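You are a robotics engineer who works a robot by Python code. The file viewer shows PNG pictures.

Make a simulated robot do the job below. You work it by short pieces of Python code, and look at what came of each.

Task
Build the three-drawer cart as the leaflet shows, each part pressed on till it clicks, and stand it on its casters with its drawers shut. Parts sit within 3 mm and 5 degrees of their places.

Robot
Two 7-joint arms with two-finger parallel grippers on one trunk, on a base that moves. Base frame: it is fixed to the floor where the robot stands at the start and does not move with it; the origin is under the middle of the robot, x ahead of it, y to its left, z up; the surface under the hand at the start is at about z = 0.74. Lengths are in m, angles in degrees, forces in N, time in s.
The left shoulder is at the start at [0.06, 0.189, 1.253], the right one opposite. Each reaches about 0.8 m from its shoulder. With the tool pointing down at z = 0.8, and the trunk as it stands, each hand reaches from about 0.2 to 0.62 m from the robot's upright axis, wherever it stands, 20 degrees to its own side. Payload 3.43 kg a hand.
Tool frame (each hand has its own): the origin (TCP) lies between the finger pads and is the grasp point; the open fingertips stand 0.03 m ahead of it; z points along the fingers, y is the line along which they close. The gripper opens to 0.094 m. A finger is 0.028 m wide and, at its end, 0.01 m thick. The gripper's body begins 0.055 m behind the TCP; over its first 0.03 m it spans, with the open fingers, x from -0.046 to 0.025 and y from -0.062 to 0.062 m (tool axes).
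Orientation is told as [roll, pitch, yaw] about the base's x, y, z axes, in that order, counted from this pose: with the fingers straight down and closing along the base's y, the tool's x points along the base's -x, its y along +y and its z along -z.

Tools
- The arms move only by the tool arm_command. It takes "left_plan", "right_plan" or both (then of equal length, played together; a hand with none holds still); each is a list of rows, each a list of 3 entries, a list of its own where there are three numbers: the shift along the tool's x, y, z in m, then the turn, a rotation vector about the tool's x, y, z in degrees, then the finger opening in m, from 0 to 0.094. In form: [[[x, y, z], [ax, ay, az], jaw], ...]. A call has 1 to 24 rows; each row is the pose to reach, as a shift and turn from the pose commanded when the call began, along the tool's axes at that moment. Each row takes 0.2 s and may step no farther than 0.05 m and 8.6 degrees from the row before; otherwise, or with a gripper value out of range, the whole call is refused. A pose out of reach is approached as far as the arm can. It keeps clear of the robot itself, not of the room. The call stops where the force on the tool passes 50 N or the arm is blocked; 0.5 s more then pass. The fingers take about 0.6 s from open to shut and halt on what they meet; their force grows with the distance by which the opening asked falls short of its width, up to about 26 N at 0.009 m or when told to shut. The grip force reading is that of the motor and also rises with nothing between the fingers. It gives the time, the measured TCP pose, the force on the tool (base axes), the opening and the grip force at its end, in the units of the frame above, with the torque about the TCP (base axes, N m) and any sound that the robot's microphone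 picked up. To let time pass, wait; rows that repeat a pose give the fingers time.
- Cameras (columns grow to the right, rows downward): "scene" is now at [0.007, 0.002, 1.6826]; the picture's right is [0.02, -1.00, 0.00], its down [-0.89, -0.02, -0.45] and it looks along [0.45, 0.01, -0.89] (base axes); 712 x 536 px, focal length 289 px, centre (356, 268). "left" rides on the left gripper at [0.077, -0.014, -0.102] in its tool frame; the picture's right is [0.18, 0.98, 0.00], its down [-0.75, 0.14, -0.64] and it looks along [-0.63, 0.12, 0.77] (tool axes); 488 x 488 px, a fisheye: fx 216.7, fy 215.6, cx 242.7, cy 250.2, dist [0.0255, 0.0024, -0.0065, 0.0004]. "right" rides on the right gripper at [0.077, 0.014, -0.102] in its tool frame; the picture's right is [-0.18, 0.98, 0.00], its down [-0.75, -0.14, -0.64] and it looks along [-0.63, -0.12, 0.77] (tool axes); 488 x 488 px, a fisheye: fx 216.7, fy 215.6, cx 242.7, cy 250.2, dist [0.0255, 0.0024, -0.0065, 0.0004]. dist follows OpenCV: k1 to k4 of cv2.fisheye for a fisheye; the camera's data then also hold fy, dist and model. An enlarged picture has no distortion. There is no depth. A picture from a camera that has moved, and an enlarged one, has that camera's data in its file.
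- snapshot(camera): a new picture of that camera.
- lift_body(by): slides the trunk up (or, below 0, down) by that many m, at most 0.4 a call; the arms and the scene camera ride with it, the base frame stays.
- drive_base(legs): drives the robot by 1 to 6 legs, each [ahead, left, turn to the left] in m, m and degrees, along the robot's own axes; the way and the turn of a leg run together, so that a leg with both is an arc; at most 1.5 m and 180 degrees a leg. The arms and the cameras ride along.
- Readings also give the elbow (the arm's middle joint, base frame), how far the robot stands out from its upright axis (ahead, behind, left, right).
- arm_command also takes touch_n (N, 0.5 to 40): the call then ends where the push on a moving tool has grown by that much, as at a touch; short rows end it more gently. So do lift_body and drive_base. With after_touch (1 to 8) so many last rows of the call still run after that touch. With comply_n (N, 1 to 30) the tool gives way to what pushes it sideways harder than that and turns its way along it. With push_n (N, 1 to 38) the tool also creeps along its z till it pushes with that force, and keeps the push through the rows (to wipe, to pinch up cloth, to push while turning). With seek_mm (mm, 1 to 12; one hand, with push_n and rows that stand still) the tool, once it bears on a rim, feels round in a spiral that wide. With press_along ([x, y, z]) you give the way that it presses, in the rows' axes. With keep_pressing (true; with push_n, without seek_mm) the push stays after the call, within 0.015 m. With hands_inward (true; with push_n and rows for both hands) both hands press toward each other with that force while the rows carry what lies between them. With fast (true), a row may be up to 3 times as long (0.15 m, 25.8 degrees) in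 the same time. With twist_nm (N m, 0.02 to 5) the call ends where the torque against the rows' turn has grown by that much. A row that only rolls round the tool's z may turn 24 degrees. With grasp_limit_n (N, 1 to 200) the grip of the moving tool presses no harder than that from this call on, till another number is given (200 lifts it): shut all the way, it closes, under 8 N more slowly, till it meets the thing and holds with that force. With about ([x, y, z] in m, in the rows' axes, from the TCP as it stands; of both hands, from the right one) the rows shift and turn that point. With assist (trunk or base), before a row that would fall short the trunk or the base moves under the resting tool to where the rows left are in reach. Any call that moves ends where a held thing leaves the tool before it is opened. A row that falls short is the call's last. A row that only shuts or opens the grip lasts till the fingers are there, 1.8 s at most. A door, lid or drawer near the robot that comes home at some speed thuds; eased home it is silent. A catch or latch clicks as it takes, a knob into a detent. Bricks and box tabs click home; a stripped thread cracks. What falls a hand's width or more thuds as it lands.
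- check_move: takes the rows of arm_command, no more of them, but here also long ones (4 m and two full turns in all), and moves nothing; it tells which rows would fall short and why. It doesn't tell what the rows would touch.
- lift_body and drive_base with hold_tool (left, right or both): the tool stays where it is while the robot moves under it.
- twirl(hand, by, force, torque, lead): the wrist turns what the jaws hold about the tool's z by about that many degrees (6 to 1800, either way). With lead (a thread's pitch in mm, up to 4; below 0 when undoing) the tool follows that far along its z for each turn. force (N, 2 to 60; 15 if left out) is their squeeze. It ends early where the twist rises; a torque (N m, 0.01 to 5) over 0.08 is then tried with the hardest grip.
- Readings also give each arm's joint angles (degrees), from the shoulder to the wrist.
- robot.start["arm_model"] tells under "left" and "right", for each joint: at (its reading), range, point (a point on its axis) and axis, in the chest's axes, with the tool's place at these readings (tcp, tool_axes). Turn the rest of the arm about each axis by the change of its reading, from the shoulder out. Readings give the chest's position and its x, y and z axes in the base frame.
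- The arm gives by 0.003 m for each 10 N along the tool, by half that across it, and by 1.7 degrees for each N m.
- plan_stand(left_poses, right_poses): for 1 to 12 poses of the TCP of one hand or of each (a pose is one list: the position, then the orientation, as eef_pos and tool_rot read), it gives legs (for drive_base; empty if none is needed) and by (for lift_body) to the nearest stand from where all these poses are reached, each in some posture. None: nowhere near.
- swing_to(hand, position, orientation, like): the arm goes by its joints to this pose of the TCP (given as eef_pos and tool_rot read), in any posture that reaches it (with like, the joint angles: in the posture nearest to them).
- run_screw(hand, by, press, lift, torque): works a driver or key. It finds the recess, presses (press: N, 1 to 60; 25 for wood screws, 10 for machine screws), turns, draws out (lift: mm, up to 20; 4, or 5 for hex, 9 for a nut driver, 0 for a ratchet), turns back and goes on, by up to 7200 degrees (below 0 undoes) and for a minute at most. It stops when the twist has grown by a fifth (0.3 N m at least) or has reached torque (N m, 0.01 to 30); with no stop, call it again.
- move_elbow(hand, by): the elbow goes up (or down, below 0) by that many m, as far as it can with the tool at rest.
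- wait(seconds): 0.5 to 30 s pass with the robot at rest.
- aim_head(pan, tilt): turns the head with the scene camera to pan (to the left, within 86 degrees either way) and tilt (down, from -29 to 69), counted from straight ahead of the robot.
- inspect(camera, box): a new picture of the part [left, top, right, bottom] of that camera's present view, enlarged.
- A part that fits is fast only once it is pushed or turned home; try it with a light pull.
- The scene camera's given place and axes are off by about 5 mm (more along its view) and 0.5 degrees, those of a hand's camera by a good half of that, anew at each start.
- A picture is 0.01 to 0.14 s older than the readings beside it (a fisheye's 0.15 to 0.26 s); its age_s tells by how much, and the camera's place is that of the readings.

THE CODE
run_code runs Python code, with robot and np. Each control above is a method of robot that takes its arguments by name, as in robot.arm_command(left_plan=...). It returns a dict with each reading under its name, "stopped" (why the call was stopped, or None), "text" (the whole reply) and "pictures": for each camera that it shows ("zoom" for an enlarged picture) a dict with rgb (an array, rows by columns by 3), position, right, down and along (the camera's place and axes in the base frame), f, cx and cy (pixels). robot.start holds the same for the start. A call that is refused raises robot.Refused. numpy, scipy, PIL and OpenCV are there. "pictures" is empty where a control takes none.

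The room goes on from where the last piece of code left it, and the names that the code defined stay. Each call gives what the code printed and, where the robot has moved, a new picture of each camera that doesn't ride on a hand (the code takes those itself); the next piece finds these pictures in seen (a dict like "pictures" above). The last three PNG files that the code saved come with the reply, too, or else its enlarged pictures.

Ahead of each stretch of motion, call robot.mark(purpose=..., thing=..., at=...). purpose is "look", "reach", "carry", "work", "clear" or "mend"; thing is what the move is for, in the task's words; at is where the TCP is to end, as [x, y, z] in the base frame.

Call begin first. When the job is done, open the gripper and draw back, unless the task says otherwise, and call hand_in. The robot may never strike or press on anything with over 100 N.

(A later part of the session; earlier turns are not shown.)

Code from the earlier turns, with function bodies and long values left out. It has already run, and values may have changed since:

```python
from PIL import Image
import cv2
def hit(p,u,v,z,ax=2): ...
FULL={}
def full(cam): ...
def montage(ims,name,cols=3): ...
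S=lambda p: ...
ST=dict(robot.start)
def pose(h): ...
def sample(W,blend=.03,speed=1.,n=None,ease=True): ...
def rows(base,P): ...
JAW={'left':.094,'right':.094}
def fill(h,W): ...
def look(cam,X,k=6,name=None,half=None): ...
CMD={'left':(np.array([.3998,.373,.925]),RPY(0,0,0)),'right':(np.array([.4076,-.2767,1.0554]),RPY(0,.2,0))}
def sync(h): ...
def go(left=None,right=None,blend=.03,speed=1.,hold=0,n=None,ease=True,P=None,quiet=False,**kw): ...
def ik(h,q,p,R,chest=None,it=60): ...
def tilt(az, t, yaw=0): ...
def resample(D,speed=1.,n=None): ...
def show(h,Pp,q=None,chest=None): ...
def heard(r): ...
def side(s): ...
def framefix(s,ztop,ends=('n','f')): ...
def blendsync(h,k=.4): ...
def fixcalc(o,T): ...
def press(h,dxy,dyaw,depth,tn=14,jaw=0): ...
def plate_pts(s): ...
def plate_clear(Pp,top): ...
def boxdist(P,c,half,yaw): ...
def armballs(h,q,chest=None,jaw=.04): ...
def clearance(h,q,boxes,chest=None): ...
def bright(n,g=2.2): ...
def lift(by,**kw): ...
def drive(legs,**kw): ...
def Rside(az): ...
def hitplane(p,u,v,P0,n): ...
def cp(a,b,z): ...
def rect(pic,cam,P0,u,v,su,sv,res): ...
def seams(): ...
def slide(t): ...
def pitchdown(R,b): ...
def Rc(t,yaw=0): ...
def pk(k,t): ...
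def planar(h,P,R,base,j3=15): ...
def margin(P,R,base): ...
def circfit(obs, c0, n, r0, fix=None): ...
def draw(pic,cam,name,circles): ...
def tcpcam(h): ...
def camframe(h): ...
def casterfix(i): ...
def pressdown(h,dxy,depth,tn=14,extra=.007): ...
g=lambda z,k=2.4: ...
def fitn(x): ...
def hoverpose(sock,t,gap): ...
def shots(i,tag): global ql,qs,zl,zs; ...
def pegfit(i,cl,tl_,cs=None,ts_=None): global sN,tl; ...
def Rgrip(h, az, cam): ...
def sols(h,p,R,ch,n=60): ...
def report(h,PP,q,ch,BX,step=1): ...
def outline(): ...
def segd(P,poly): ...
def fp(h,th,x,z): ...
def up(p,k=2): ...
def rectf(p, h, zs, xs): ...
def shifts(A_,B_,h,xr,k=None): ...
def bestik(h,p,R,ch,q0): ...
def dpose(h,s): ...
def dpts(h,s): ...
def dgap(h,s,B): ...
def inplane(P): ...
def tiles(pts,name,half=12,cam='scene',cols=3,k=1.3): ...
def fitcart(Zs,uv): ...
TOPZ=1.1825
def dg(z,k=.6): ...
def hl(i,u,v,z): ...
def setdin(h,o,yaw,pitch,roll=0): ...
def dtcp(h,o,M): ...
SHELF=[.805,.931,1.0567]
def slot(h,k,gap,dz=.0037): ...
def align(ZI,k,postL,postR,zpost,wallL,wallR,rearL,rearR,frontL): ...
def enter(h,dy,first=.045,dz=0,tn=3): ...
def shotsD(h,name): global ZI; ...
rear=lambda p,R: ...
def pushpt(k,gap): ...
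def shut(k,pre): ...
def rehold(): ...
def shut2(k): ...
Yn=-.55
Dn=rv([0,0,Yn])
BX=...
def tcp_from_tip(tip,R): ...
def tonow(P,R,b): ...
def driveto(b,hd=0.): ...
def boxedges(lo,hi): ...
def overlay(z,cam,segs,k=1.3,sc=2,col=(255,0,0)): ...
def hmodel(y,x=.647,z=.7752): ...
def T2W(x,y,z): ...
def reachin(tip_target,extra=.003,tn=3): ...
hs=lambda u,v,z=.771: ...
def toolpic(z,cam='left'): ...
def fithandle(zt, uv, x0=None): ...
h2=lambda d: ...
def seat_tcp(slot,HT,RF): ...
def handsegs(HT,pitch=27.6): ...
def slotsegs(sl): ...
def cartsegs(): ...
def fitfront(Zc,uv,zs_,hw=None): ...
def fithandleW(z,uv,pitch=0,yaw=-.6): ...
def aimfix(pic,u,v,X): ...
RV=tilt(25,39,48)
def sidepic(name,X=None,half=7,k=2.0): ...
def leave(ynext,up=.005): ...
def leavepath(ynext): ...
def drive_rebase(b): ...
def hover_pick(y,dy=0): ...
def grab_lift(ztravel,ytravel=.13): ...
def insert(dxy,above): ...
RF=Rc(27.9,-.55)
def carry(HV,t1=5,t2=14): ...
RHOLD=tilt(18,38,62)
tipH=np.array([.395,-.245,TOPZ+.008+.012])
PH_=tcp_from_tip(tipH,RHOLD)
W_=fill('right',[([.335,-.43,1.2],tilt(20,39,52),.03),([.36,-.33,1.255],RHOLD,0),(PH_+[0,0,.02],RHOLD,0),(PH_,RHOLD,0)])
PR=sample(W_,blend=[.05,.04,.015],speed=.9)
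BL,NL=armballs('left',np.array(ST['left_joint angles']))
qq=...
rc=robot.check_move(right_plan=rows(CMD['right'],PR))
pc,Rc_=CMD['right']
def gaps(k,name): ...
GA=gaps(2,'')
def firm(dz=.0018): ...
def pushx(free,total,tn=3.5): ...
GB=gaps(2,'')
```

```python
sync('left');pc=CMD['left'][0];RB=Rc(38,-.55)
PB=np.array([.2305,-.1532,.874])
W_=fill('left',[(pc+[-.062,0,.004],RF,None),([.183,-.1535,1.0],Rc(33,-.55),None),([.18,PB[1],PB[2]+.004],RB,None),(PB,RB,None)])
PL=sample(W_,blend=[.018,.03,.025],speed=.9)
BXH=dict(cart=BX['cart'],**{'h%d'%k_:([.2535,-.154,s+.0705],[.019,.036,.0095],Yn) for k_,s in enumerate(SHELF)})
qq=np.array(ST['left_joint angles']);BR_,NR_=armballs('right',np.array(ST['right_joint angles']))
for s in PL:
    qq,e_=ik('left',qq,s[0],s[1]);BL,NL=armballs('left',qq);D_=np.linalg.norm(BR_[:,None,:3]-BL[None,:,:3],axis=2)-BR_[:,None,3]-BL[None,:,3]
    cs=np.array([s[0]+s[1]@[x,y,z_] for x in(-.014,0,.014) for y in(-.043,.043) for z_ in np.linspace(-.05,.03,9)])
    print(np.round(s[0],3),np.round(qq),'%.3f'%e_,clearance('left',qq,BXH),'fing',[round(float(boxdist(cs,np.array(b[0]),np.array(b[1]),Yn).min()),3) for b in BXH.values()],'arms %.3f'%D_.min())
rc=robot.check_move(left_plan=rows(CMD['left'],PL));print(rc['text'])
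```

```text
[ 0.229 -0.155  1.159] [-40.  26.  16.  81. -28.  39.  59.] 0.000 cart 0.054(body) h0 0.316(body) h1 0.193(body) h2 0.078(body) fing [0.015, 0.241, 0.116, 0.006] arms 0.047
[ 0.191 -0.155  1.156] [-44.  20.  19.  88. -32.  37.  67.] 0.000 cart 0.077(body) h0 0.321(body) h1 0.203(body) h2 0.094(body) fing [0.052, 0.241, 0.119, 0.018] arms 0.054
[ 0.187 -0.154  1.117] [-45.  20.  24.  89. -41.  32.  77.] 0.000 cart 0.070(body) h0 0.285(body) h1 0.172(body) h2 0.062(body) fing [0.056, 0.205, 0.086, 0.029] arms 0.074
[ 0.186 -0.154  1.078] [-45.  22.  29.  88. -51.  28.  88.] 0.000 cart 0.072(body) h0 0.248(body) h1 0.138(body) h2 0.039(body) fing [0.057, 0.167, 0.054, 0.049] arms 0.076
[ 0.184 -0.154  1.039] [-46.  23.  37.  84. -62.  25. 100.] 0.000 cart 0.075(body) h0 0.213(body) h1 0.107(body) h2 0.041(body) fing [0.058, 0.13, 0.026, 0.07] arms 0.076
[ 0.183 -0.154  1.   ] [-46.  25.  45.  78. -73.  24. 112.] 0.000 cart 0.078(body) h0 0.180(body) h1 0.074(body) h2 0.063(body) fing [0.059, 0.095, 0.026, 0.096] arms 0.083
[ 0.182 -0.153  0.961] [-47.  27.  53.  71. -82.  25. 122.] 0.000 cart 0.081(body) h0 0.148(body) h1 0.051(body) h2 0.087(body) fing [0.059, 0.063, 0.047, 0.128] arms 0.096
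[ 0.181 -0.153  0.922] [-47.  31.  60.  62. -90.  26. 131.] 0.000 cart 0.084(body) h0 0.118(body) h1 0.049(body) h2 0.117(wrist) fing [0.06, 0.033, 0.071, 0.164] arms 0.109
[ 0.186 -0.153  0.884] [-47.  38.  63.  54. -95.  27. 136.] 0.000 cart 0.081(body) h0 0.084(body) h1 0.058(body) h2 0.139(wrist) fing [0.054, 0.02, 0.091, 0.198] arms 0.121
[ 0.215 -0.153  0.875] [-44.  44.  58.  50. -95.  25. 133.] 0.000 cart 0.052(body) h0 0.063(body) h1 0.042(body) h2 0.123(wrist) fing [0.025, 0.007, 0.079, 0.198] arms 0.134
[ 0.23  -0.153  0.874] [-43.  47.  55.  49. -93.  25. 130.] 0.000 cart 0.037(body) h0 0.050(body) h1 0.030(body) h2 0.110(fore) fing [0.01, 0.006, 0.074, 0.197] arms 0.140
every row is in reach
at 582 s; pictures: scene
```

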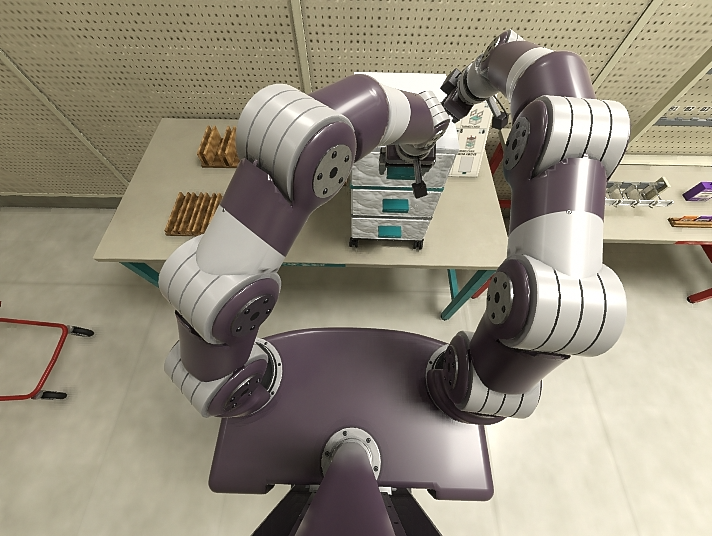

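```python
PL=[(s[0],s[1],min(.094,.084+.004*k_)) for k_,s in enumerate(PL)]
sync('right');pr_,Rq=CMD['right'];n_=len(PL)
PR=[(pr_-[0,0,.0028*min(1,(k_+1)/(n_-3))],Rq,0) for k_ in range(n_)]
robot.mark(purpose='reach',thing='bottom drawer',at=PB.tolist())
r=go(P={'left':PL,'right':PR},hold=2)
full('left');GC=gaps(0,'')
robot.mark(purpose='work',thing='bottom drawer',at=[.243,-.153,.874])
if ST['right_force'][2]<3.5: firm(.001)
r=pushx(.008,.021)
full('left');GD_=gaps(0,'');montage(GC+GD_,'h29_g.png',cols=2)
Image.fromarray(cv2.resize(g(FULL['left'],1.1),None,fx=2,fy=2,interpolation=cv2.INTER_CUBIC)).save('h29_l.png')
```

```text
t 584.6 stopped: None
  left [0.2309, -0.1522, 0.8735] [0.0, -37.9, -0.7] F [0.1, -0.8, -0.2] T [0.01, 0.04, 0.02] w 0.0914 g 0.0 q [-42.8, 46.0, 57.6, 47.0, -91.5, 24.6, 127.4]
  right [0.3765, -0.2505, 1.2143] [-29.1, -26.4, 68.9] F [-0.8, 0.4, 5.6] T [0.06, 0.0, -0.01] w 0.0001 g 20.6 q [5.8, 17.1, 38.1, 53.6, 24.1, 37.6, -82.8]
  | left_mean force: [0.34, -0.04, 0.25]
  | right_mean force: [-0.32, 0.79, 4.47]
  | left joints allow a turn about the tool's z of: [320.0, -80.0]
  | right joints allow a turn about the tool's z of: [260.0, -90.0]
  read-cmd left [ 0.4  1.  -0.5  0.   0.1 -0.1]
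  read-cmd right [-1.2 -0.3  1.9  0.   0.   0. ]
t 587.1 stopped: stopped in row 10 (left hand): the force on the tool changed by as much as was asked; the commanded pose now lies on the row's line, as far along as the tool got
  left [0.2498, -0.152, 0.8746] [0.0, -37.9, -0.7] F [0.4, 0.0, -0.6] T [-0.02, 0.01, 0.03] w 0.0914 g 0.0 q [-41.2, 49.8, 51.5, 48.5, -91.0, 23.8, 125.3]
  | left joints allow a turn about the tool's z of: [320.0, -80.0]
  | stopped in row 10 (left hand): the force on the tool changed by as much as was asked; the commanded pose now lies on the row's line, as far along as the tool got
  read-cmd left [0. 0. 0. 0. 0. 0.]
travel 0.0189 right F [1.1, 0.2, 2.5] None
at 587 s; pictures: scene, h29_g.png, h29_l.png
```

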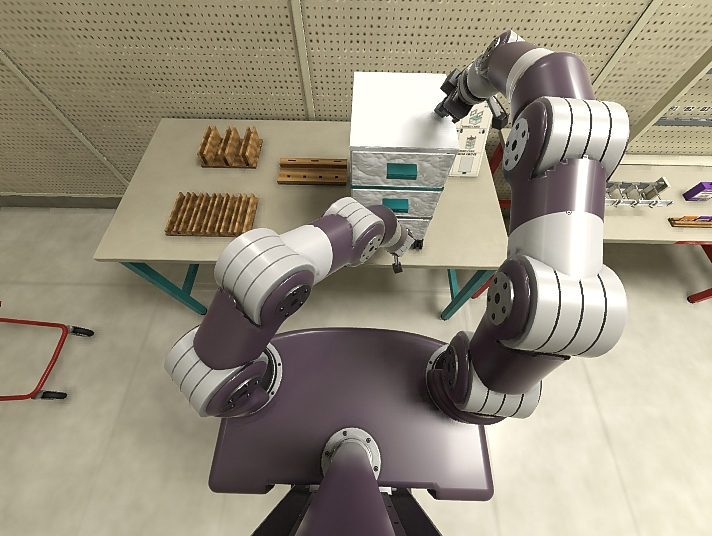

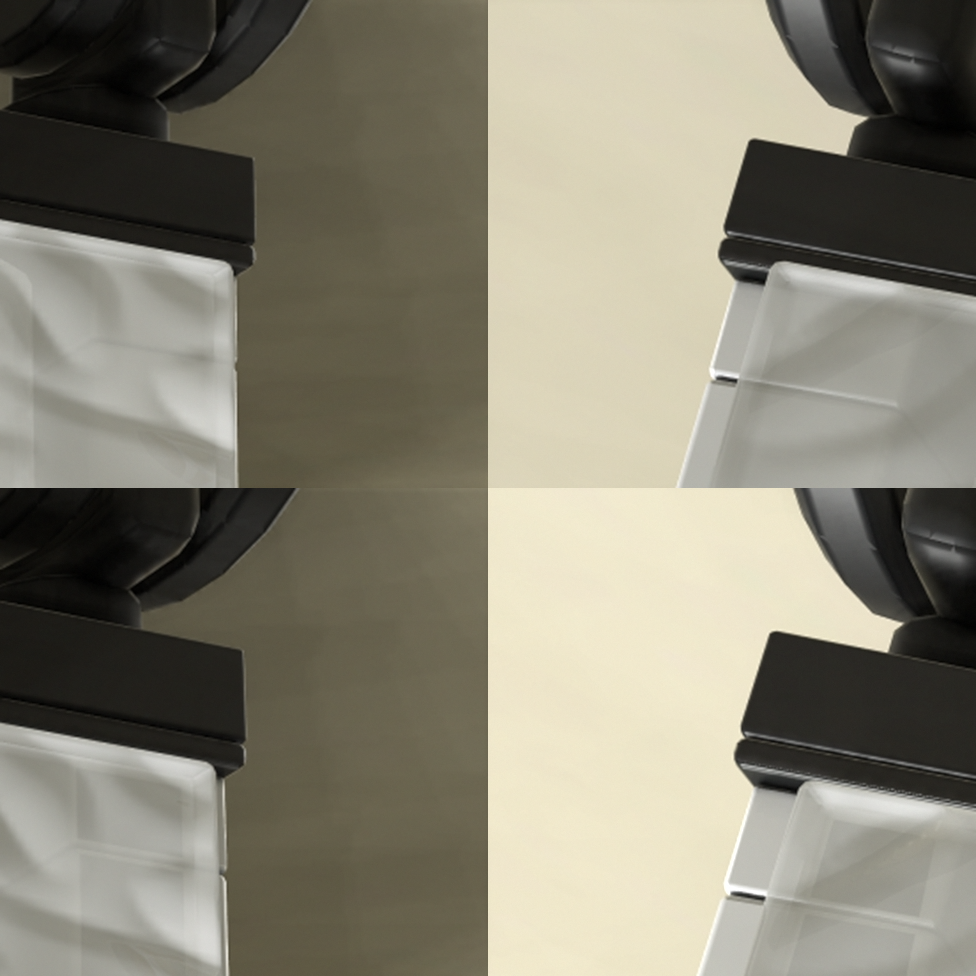

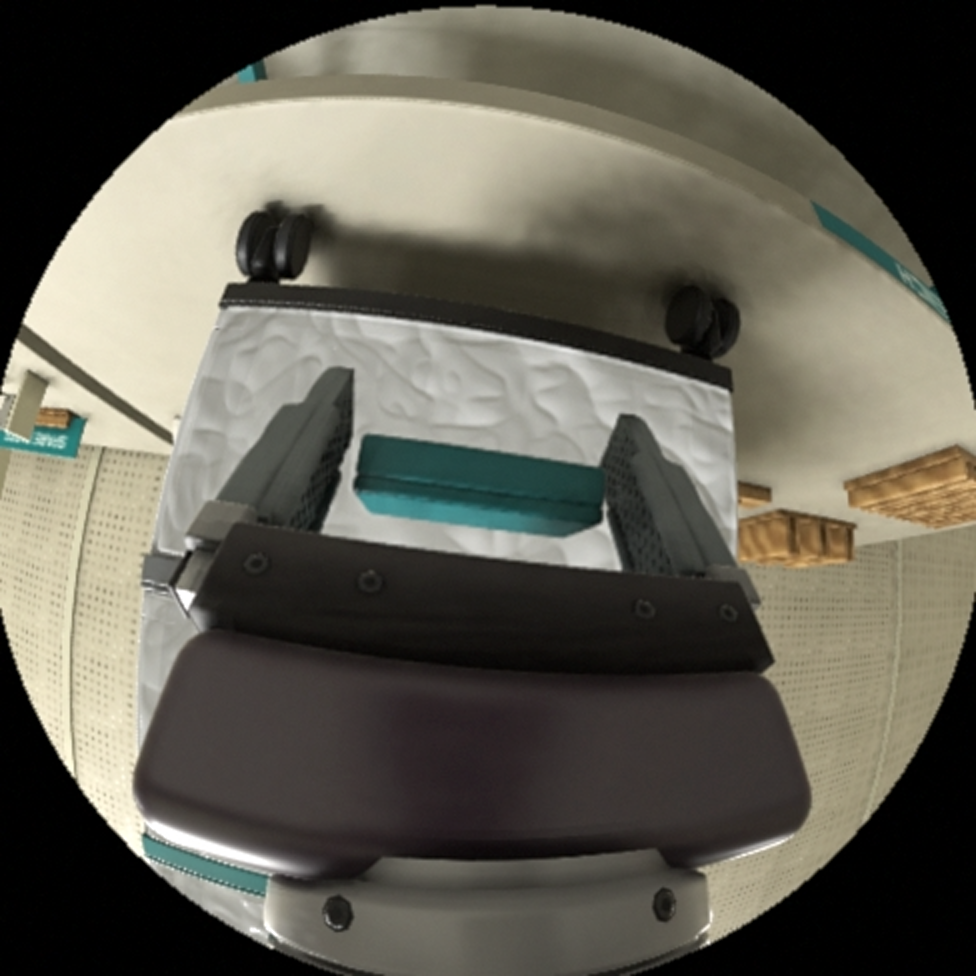

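```python
full('scene')
Ze=[look('scene',cp(-.143,-.105,z_),half=9) for z_ in(SHELF[0],SHELF[1]-.008,SHELF[2]-.008,TOPZ-.012)]
montage([overlay(z,'scene',[],k=1.0,sc=1) for z in Ze],'h30_e.png',cols=2)
```

```text
at 587 s; pictures: h30_e.png
```

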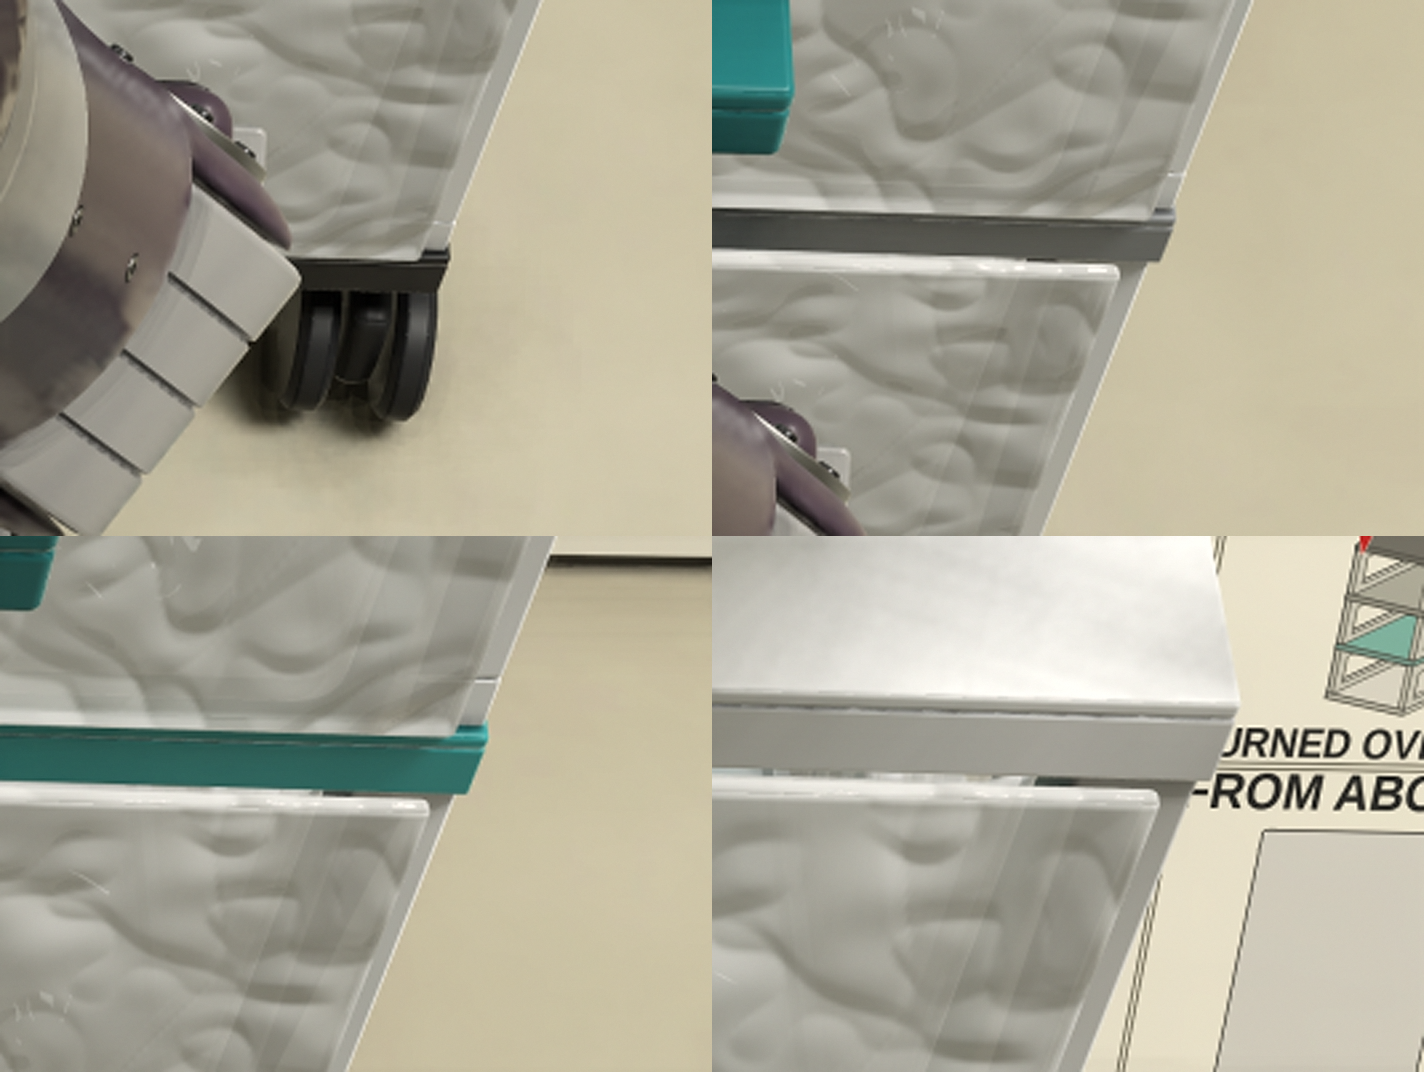

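```python
sync('left');sync('right');pl_,Rl_=CMD['left'];pr_,Rq=CMD['right']
PLE=np.array([.165,.1,.96])
WL_=fill('left',[(pl_+[-.075,0,.006],Rl_,.094),([.165,-.04,.925],Rc(18),.094),(PLE,Rc(2),.094)])
PRE_=np.array([.312,-.487,1.047])
WR_=fill('right',[(pr_+[-.002,-.003,.04],Rq,0),([.355,-.34,1.255],RHOLD,.03),([.335,-.44,1.19],tilt(20,39,52),.07),(PRE_,RV,.09)])
n_=max(len(sample(WL_,[.015,.05],.9)),len(sample(WR_,[.015,.04,.05],.9)))
PL=sample(WL_,[.015,.05],n=n_);PR=sample(WR_,[.015,.04,.05],n=n_)
qq=np.array(ST['left_joint angles'])
for s in PL:
    qq,e_=ik('left',qq,s[0],s[1]);cs=np.array([s[0]+s[1]@[x,y,z_] for x in(-.014,0,.014) for y in(-.047,.047) for z_ in np.linspace(-.05,.03,9)])
    print(np.round(s[0],3),np.round(qq),'%.3f'%e_,clearance('left',qq,BXH),'fing',[round(float(boxdist(cs,np.array(b[0]),np.array(b[1]),Yn).min()),3) for b in BXH.values()])
for s in PR:
    cs=[s[0]+s[1]@[x,y,.03] for x in(-.014,.014) for y in(-.01-s[2]/2,.01+s[2]/2)];print(np.round(s[0],3),'%.3f'%s[2],'tips %.3f'%boxdist(np.array(cs),np.array(BX['cart'][0]),np.array(BX['cart'][1]),Yn).min())
rc=robot.check_move(left_plan=rows(CMD['left'],PL),right_plan=rows(CMD['right'],PR));print(rc['text'])
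```

```text
[ 0.231 -0.152  0.876] [-43.  46.  56.  49. -93.  24. 129.] 0.000 cart 0.036(body) h0 0.051(body) h1 0.028(body) h2 0.108(fore) fing [0.009, 0.009, 0.072, 0.195]
[ 0.197 -0.152  0.879] [-46.  40.  63.  51. -95.  26. 135.] 0.000 cart 0.070(body) h0 0.074(body) h1 0.054(body) h2 0.135(wrist) fing [0.043, 0.013, 0.087, 0.2]
[ 0.173 -0.136  0.887] [-46.  33.  67.  57. -96.  24. 136.] 0.000 cart 0.090(body) h0 0.092(body) h1 0.065(body) h2 0.141(wrist) fing [0.068, 0.033, 0.096, 0.198]
[ 0.171 -0.104  0.9  ] [-41.  28.  65.  65. -93.  19. 130.] 0.000 cart 0.086(body) h0 0.099(body) h1 0.056(body) h2 0.122(wrist) fing [0.073, 0.037, 0.087, 0.184]
[ 0.168 -0.072  0.912] [-36.  26.  58.  76. -89.  14. 122.] 0.000 cart 0.082(body) h0 0.107(body) h1 0.048(body) h2 0.110(wrist) fing [0.077, 0.043, 0.08, 0.171]
[ 0.166 -0.04   0.923] [-30.  29.  46.  88. -84.   9. 112.] 0.000 cart 0.078(body) h0 0.115(body) h1 0.046(body) h2 0.108(wrist) fing [0.082, 0.057, 0.08, 0.162]
[ 0.165 -0.007  0.933] [-24.  35.  28. 102. -78.   6. 102.] 0.000 cart 0.074(body) h0 0.129(body) h1 0.063(body) h2 0.107(body) fing [0.085, 0.084, 0.094, 0.162]
[0.165 0.027 0.942] [-18.  51.  -5. 122. -63.   4.  81.] 0.000 cart 0.071(body) h0 0.149(body) h1 0.089(body) h2 0.118(body) fing [0.087, 0.114, 0.116, 0.171]
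[0.165 0.06  0.95 ] [-12.  53. -13. 126. -11.   7.  24.] 0.000 cart 0.072(body) h0 0.173(body) h1 0.120(body) h2 0.137(body) fing [0.099, 0.146, 0.144, 0.186]
[0.165 0.087 0.957] [ -8.  53. -13. 125.  -2.  12.  10.] 0.000 cart 0.084(body) h0 0.194(body) h1 0.145(body) h2 0.156(body) fing [0.114, 0.172, 0.168, 0.201]
[0.165 0.1   0.96 ] [ -6.  53. -13. 124.  -1.  15.   6.] 0.000 cart 0.092(body) h0 0.206(body) h1 0.158(body) h2 0.167(body) fing [0.123, 0.185, 0.18, 0.21]
[ 0.377 -0.252  1.238] 0.000 tips 0.021
[ 0.37  -0.28   1.255] 0.009 tips 0.037
[ 0.36  -0.319  1.254] 0.023 tips 0.046
[ 0.352 -0.357  1.243] 0.037 tips 0.053
[ 0.345 -0.39   1.222] 0.050 tips 0.072
[ 0.338 -0.422  1.198] 0.063 tips 0.098
[ 0.332 -0.445  1.167] 0.072 tips 0.117
[ 0.325 -0.46   1.13 ] 0.078 tips 0.129
[ 0.319 -0.472  1.092] 0.084 tips 0.139
[ 0.314 -0.482  1.062] 0.088 tips 0.146
[ 0.312 -0.487  1.047] 0.090 tips 0.150
every row is in reach
at 587 s; pictures: scene
```

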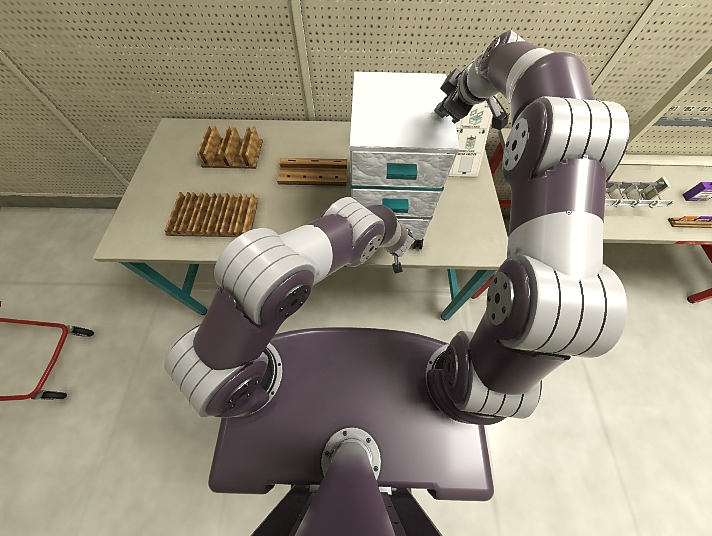

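```python
PLE=np.array([.17,.14,1.0])
WL_=fill('left',[(pl_+[-.075,0,.006],Rl_,.094),([.165,-.045,.945],Rc(9),.094),(PLE,Rc(3),.094)])
n_=max(len(sample(WL_,[.015,.05],.9)),len(sample(WR_,[.015,.04,.05],.9)))
PL=sample(WL_,[.015,.05],n=n_);PR=sample(WR_,[.015,.04,.05],n=n_)
qq=np.array(ST['left_joint angles']);ok=True
for s in PL:
    qq,e_=ik('left',qq,s[0],s[1]);BL,NL=armballs('left',qq);m_=min((boxdist(BL[:,:3],np.array(b[0]),np.array(b[1]),Yn)-BL[:,3]).min() for b in BXH.values())
    print(np.round(s[0],3),np.round(qq),'%.3f'%m_);ok&=m_>.02
rc=robot.check_move(left_plan=rows(CMD['left'],PL),right_plan=rows(CMD['right'],PR));print(rc['text'])
if ok and 'every row is in reach' in rc['text']:
    robot.mark(purpose='clear',thing='finished cart',at=PLE.tolist())
    r=go(P={'left':PL,'right':PR},hold=1)
    full('scene');z=look('scene',cp(-.12,0,1.02),half=95);Image.fromarray(overlay(z,'scene',[],k=1.0,sc=2)).save('h31_s.png')
    pR=full('right');Zp=[look('right',cp(-.14,-.122,z_),half=13) for z_ in(.805,.865,.925,.99,1.05,1.1)]
    montage([overlay(z,'right',[],k=.8,sc=1) for z in Zp],'h31_p.png',cols=3)
```

```text
[ 0.228 -0.152  0.876] [-43.  46.  56.  49. -93.  25. 129.] 0.030
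[ 0.19  -0.152  0.879] [-47.  39.  64.  51. -96.  26. 136.] 0.059
[ 0.173 -0.132  0.892] [-45.  32.  64.  60. -92.  22. 132.] 0.060
[ 0.171 -0.108  0.907] [-40.  31.  55.  72. -85.  16. 122.] 0.049
[ 0.169 -0.083  0.922] [-36.  35.  38.  87. -73.  12. 107.] 0.041
[ 0.167 -0.052  0.938] [-30.  47.   8. 109. -50.   8.  79.] 0.036
[ 0.166 -0.016  0.953] [-24.  51.  -5. 117. -20.  10.  44.] 0.051
[0.167 0.021 0.965] [-18.  49.  -6. 120. -11.  11.  29.] 0.065
[0.168 0.058 0.976] [-12.  46.  -7. 122.  -6.  13.  18.] 0.068
[0.169 0.095 0.987] [ -6.  45.  -7. 123.  -2.  15.   8.] 0.088
[0.17  0.125 0.996] [ -2.  44.  -8. 123.  -0.  18.   2.] 0.110
[0.17 0.14 1.  ] [  1.  43.  -8. 122.   0.  19.  -1.] 0.123
every row is in reach
t 590.3 stopped: None
  left [0.1672, 0.137, 1.0004] [0.1, -3.3, 0.0] F [-0.4, 0.2, 0.3] T [-0.01, 0.01, -0.01] w 0.0914 g 0.0 q [0.1, 41.1, -4.7, 121.4, -0.3, 18.8, 0.5]
  right [0.3143, -0.4876, 1.0464] [-17.6, -35.3, 53.7] F [-0.1, 0.4, 0.0] T [-0.02, -0.01, 0.0] w 0.0899 g 0.1 q [36.6, 37.8, 43.9, 42.4, 49.3, 47.0, -117.0]
  | left joints allow a turn about the tool's z of: [170.0, -170.0]
  | right joints allow a turn about the tool's z of: [300.0, -60.0]
  read-cmd left [-2.8 -3.   0.4  0.1 -0.3  0. ]
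  read-cmd right [ 2.3 -0.6 -0.6 -0.1  0.   0. ]
at 590 s; pictures: scene, h31_s.png, h31_p.png
```

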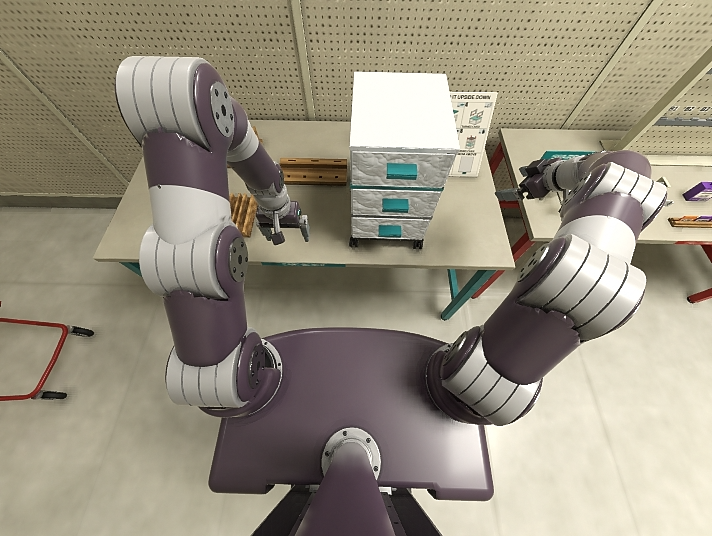

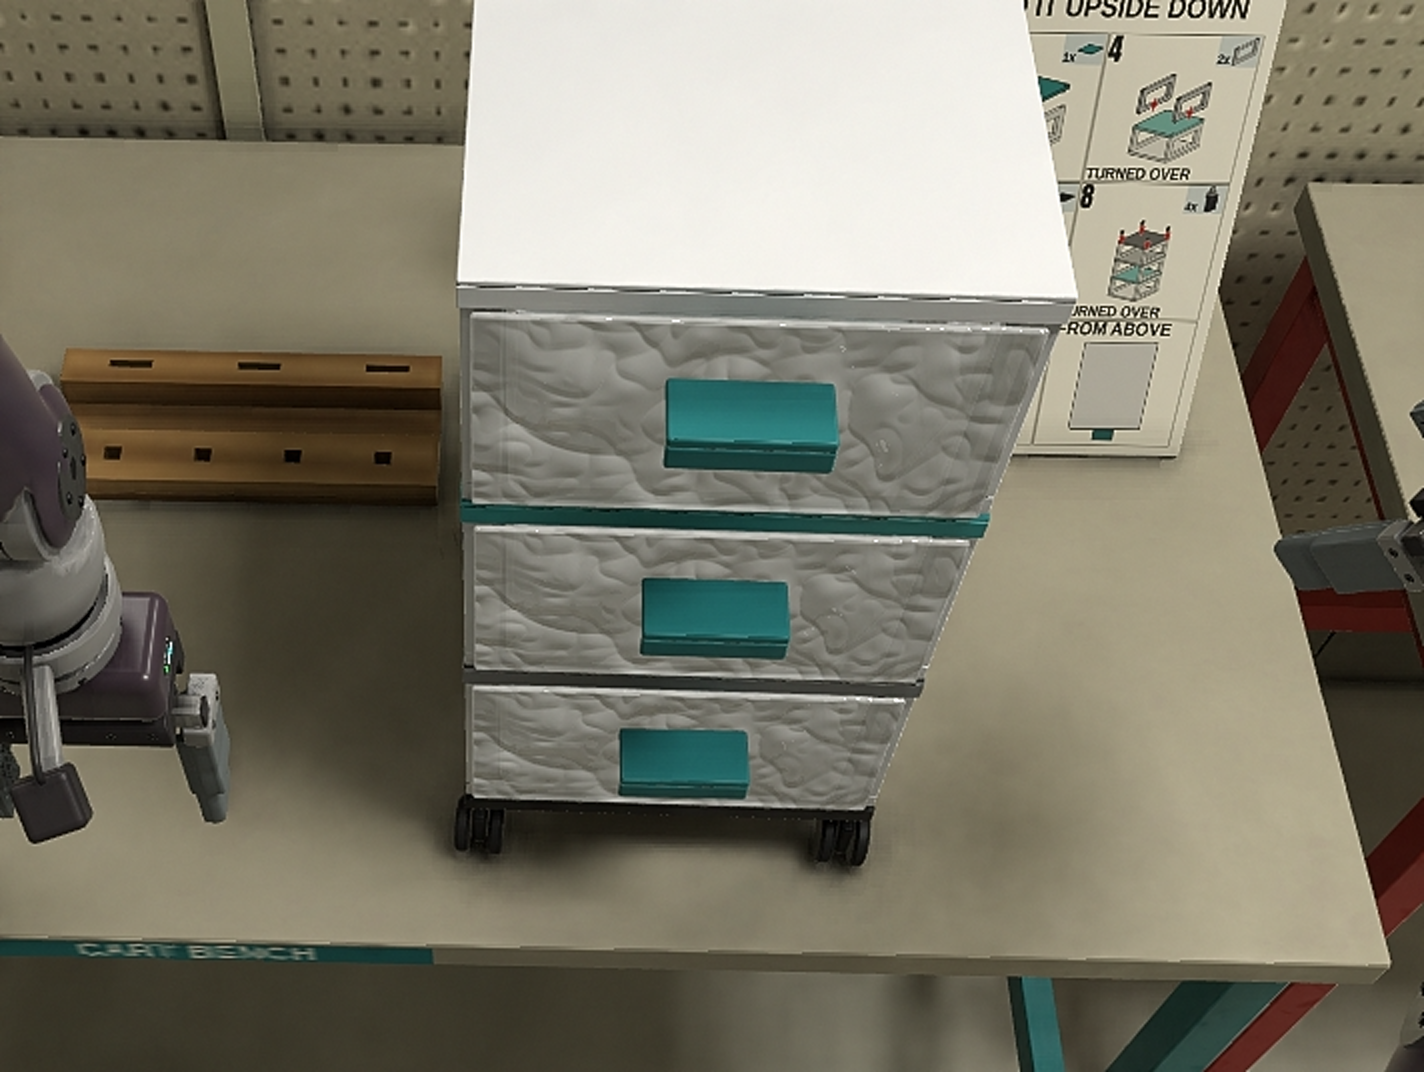

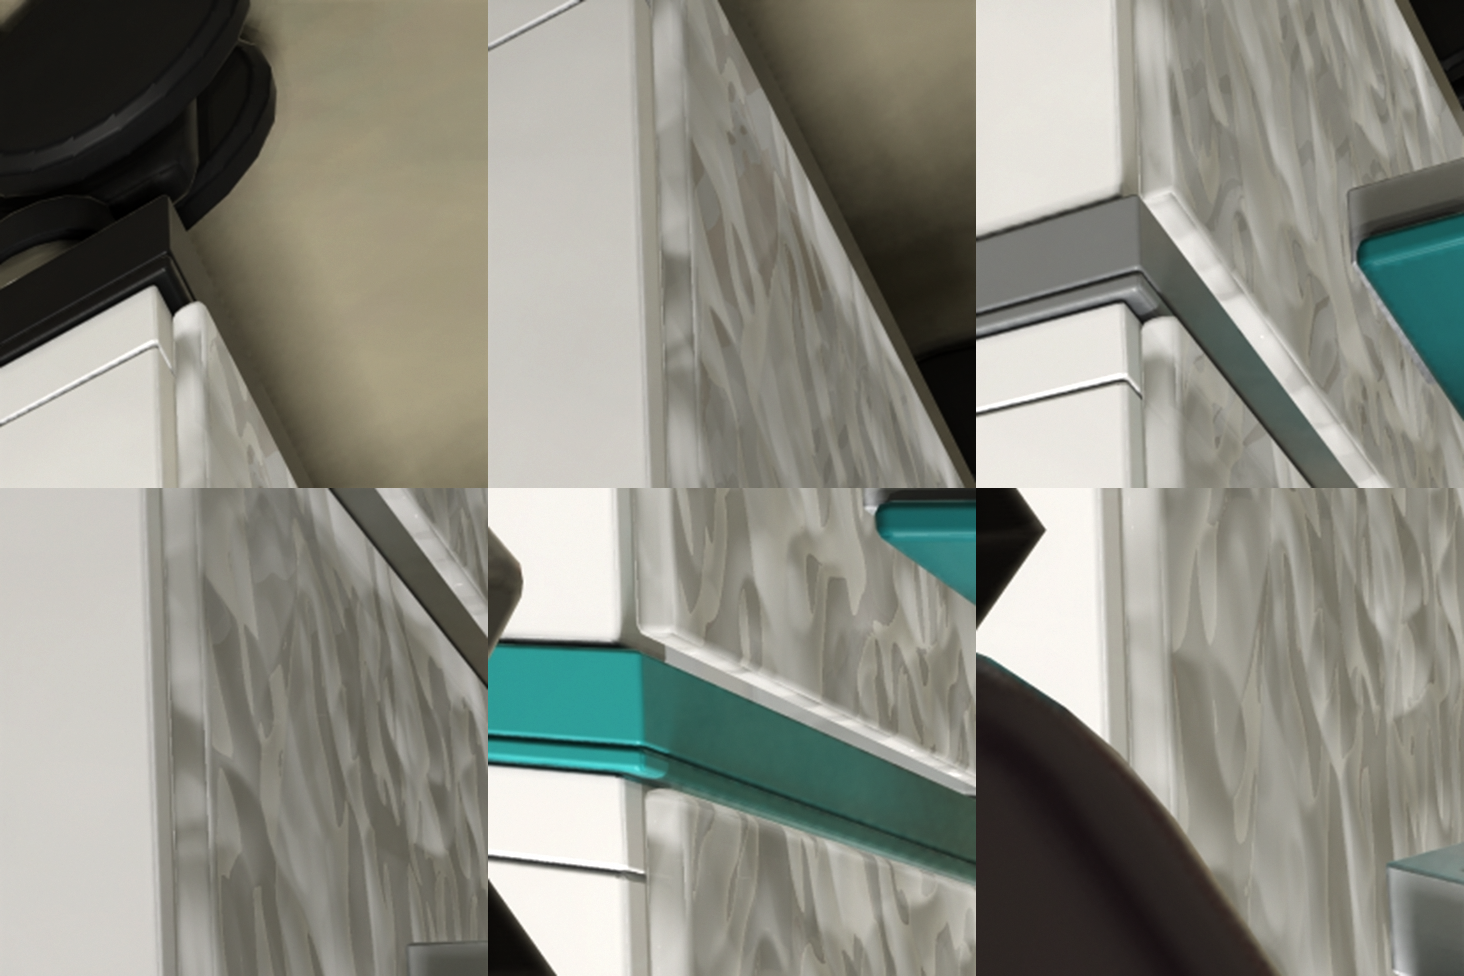

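```python
Zs=tiles([cp(-.14425,.125,TOPZ),cp(-.14425,-.125,TOPZ),cp(.14425,.125,TOPZ),cp(.14425,-.125,TOPZ)],'h32_corners.png',half=12,cols=2,k=.6)
full('right');full('left')
ims=[overlay(look('right',cp(a,-.124,z_),half=16),'right',[],k=.8,sc=1) for a,z_ in((-.125,.8),(-.125,.925),(-.125,1.05),(.125,.8),(.125,.925),(.125,1.045))]
montage(ims,'h32_r.png',cols=3)
Zl=[look('scene',cp(-.14,.12,z_),half=9) for z_ in(SHELF[0],SHELF[1]-.008,SHELF[2]-.008,TOPZ-.012)]
ims=[overlay(z,'scene',[],k=1.0,sc=1) for z in Zl]+[overlay(look('left',cp(a,.124,z_),half=18),'left',[],k=1.2,sc=1) for a,z_ in((-.125,.8),(-.125,.925))]
montage(ims,'h32_l.png',cols=3)
```

```text
at 590 s; pictures: h32_corners.png, h32_r.png
```

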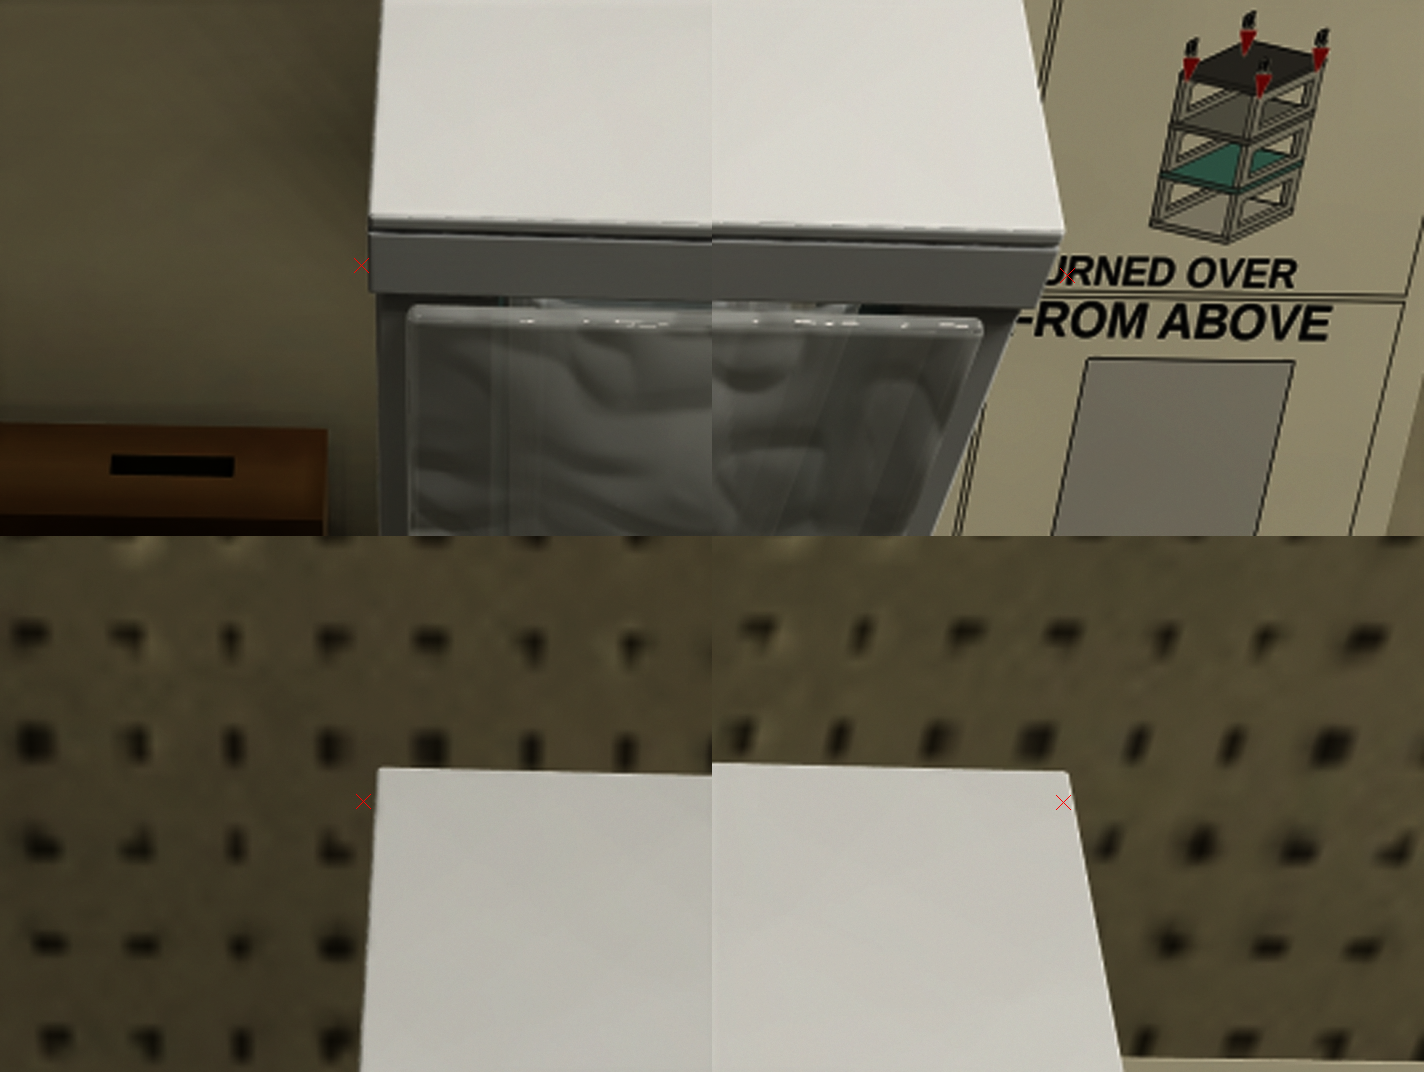

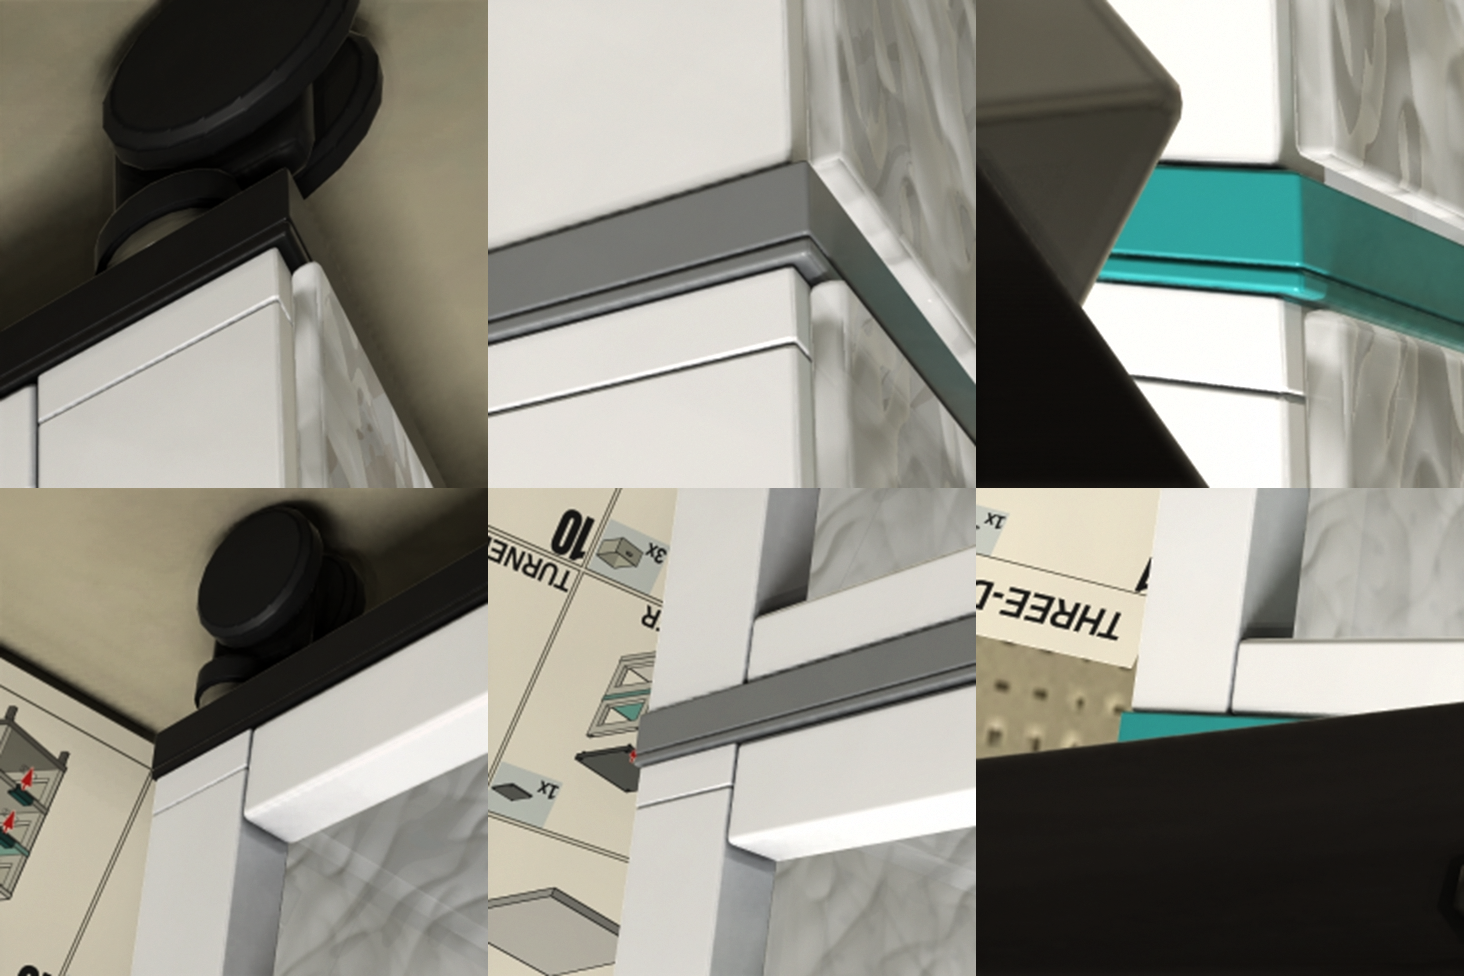

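View /workdir/runs/start0/h32_l.png

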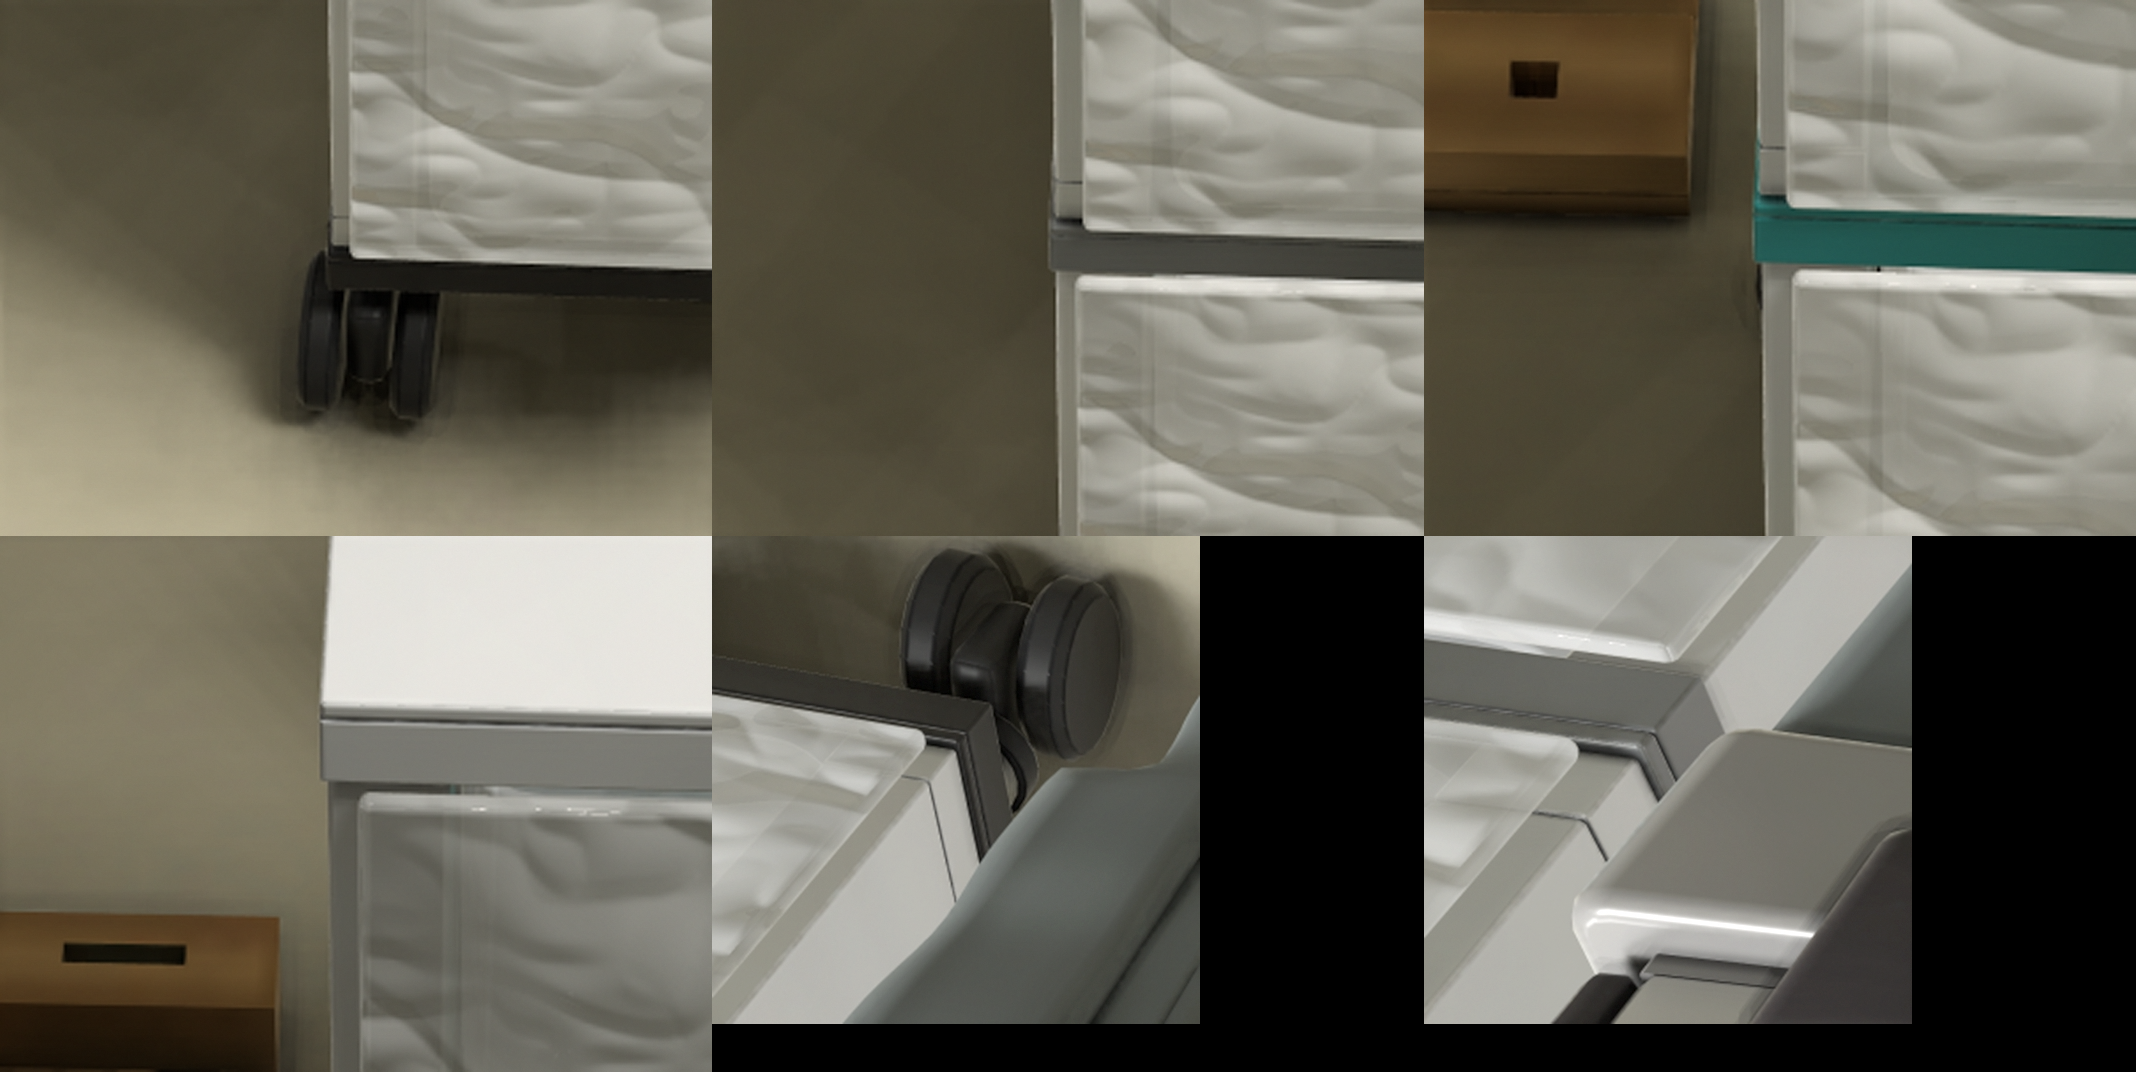

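```python
xf=fitcart(Zs,[(370,218),(1064-712,231),(379,767-536),(1068-712,772-536)])
for z_,uv_ in zip(Zs,[(370,218),(1064-712,231),(379,767-536),(1068-712,772-536)]): print(np.round(hit(S(z_),*uv_,TOPZ),4))
```

```text
cart top [ 0.4258 -0.1584  1.1822 -0.7963] res px [ 0.3 -1.8  0.2  0.6 -1.5  1.4  0.9  0.1]
[ 0.2826 -0.0314  1.1825]
[ 0.2796 -0.2812  1.1825]
[ 0.5717 -0.0357  1.1825]
[ 0.5678 -0.2851  1.1825]
at 590 s; pictures: none, as the robot has not moved
```

Request:
hand_in()

```text
Handed in.
```

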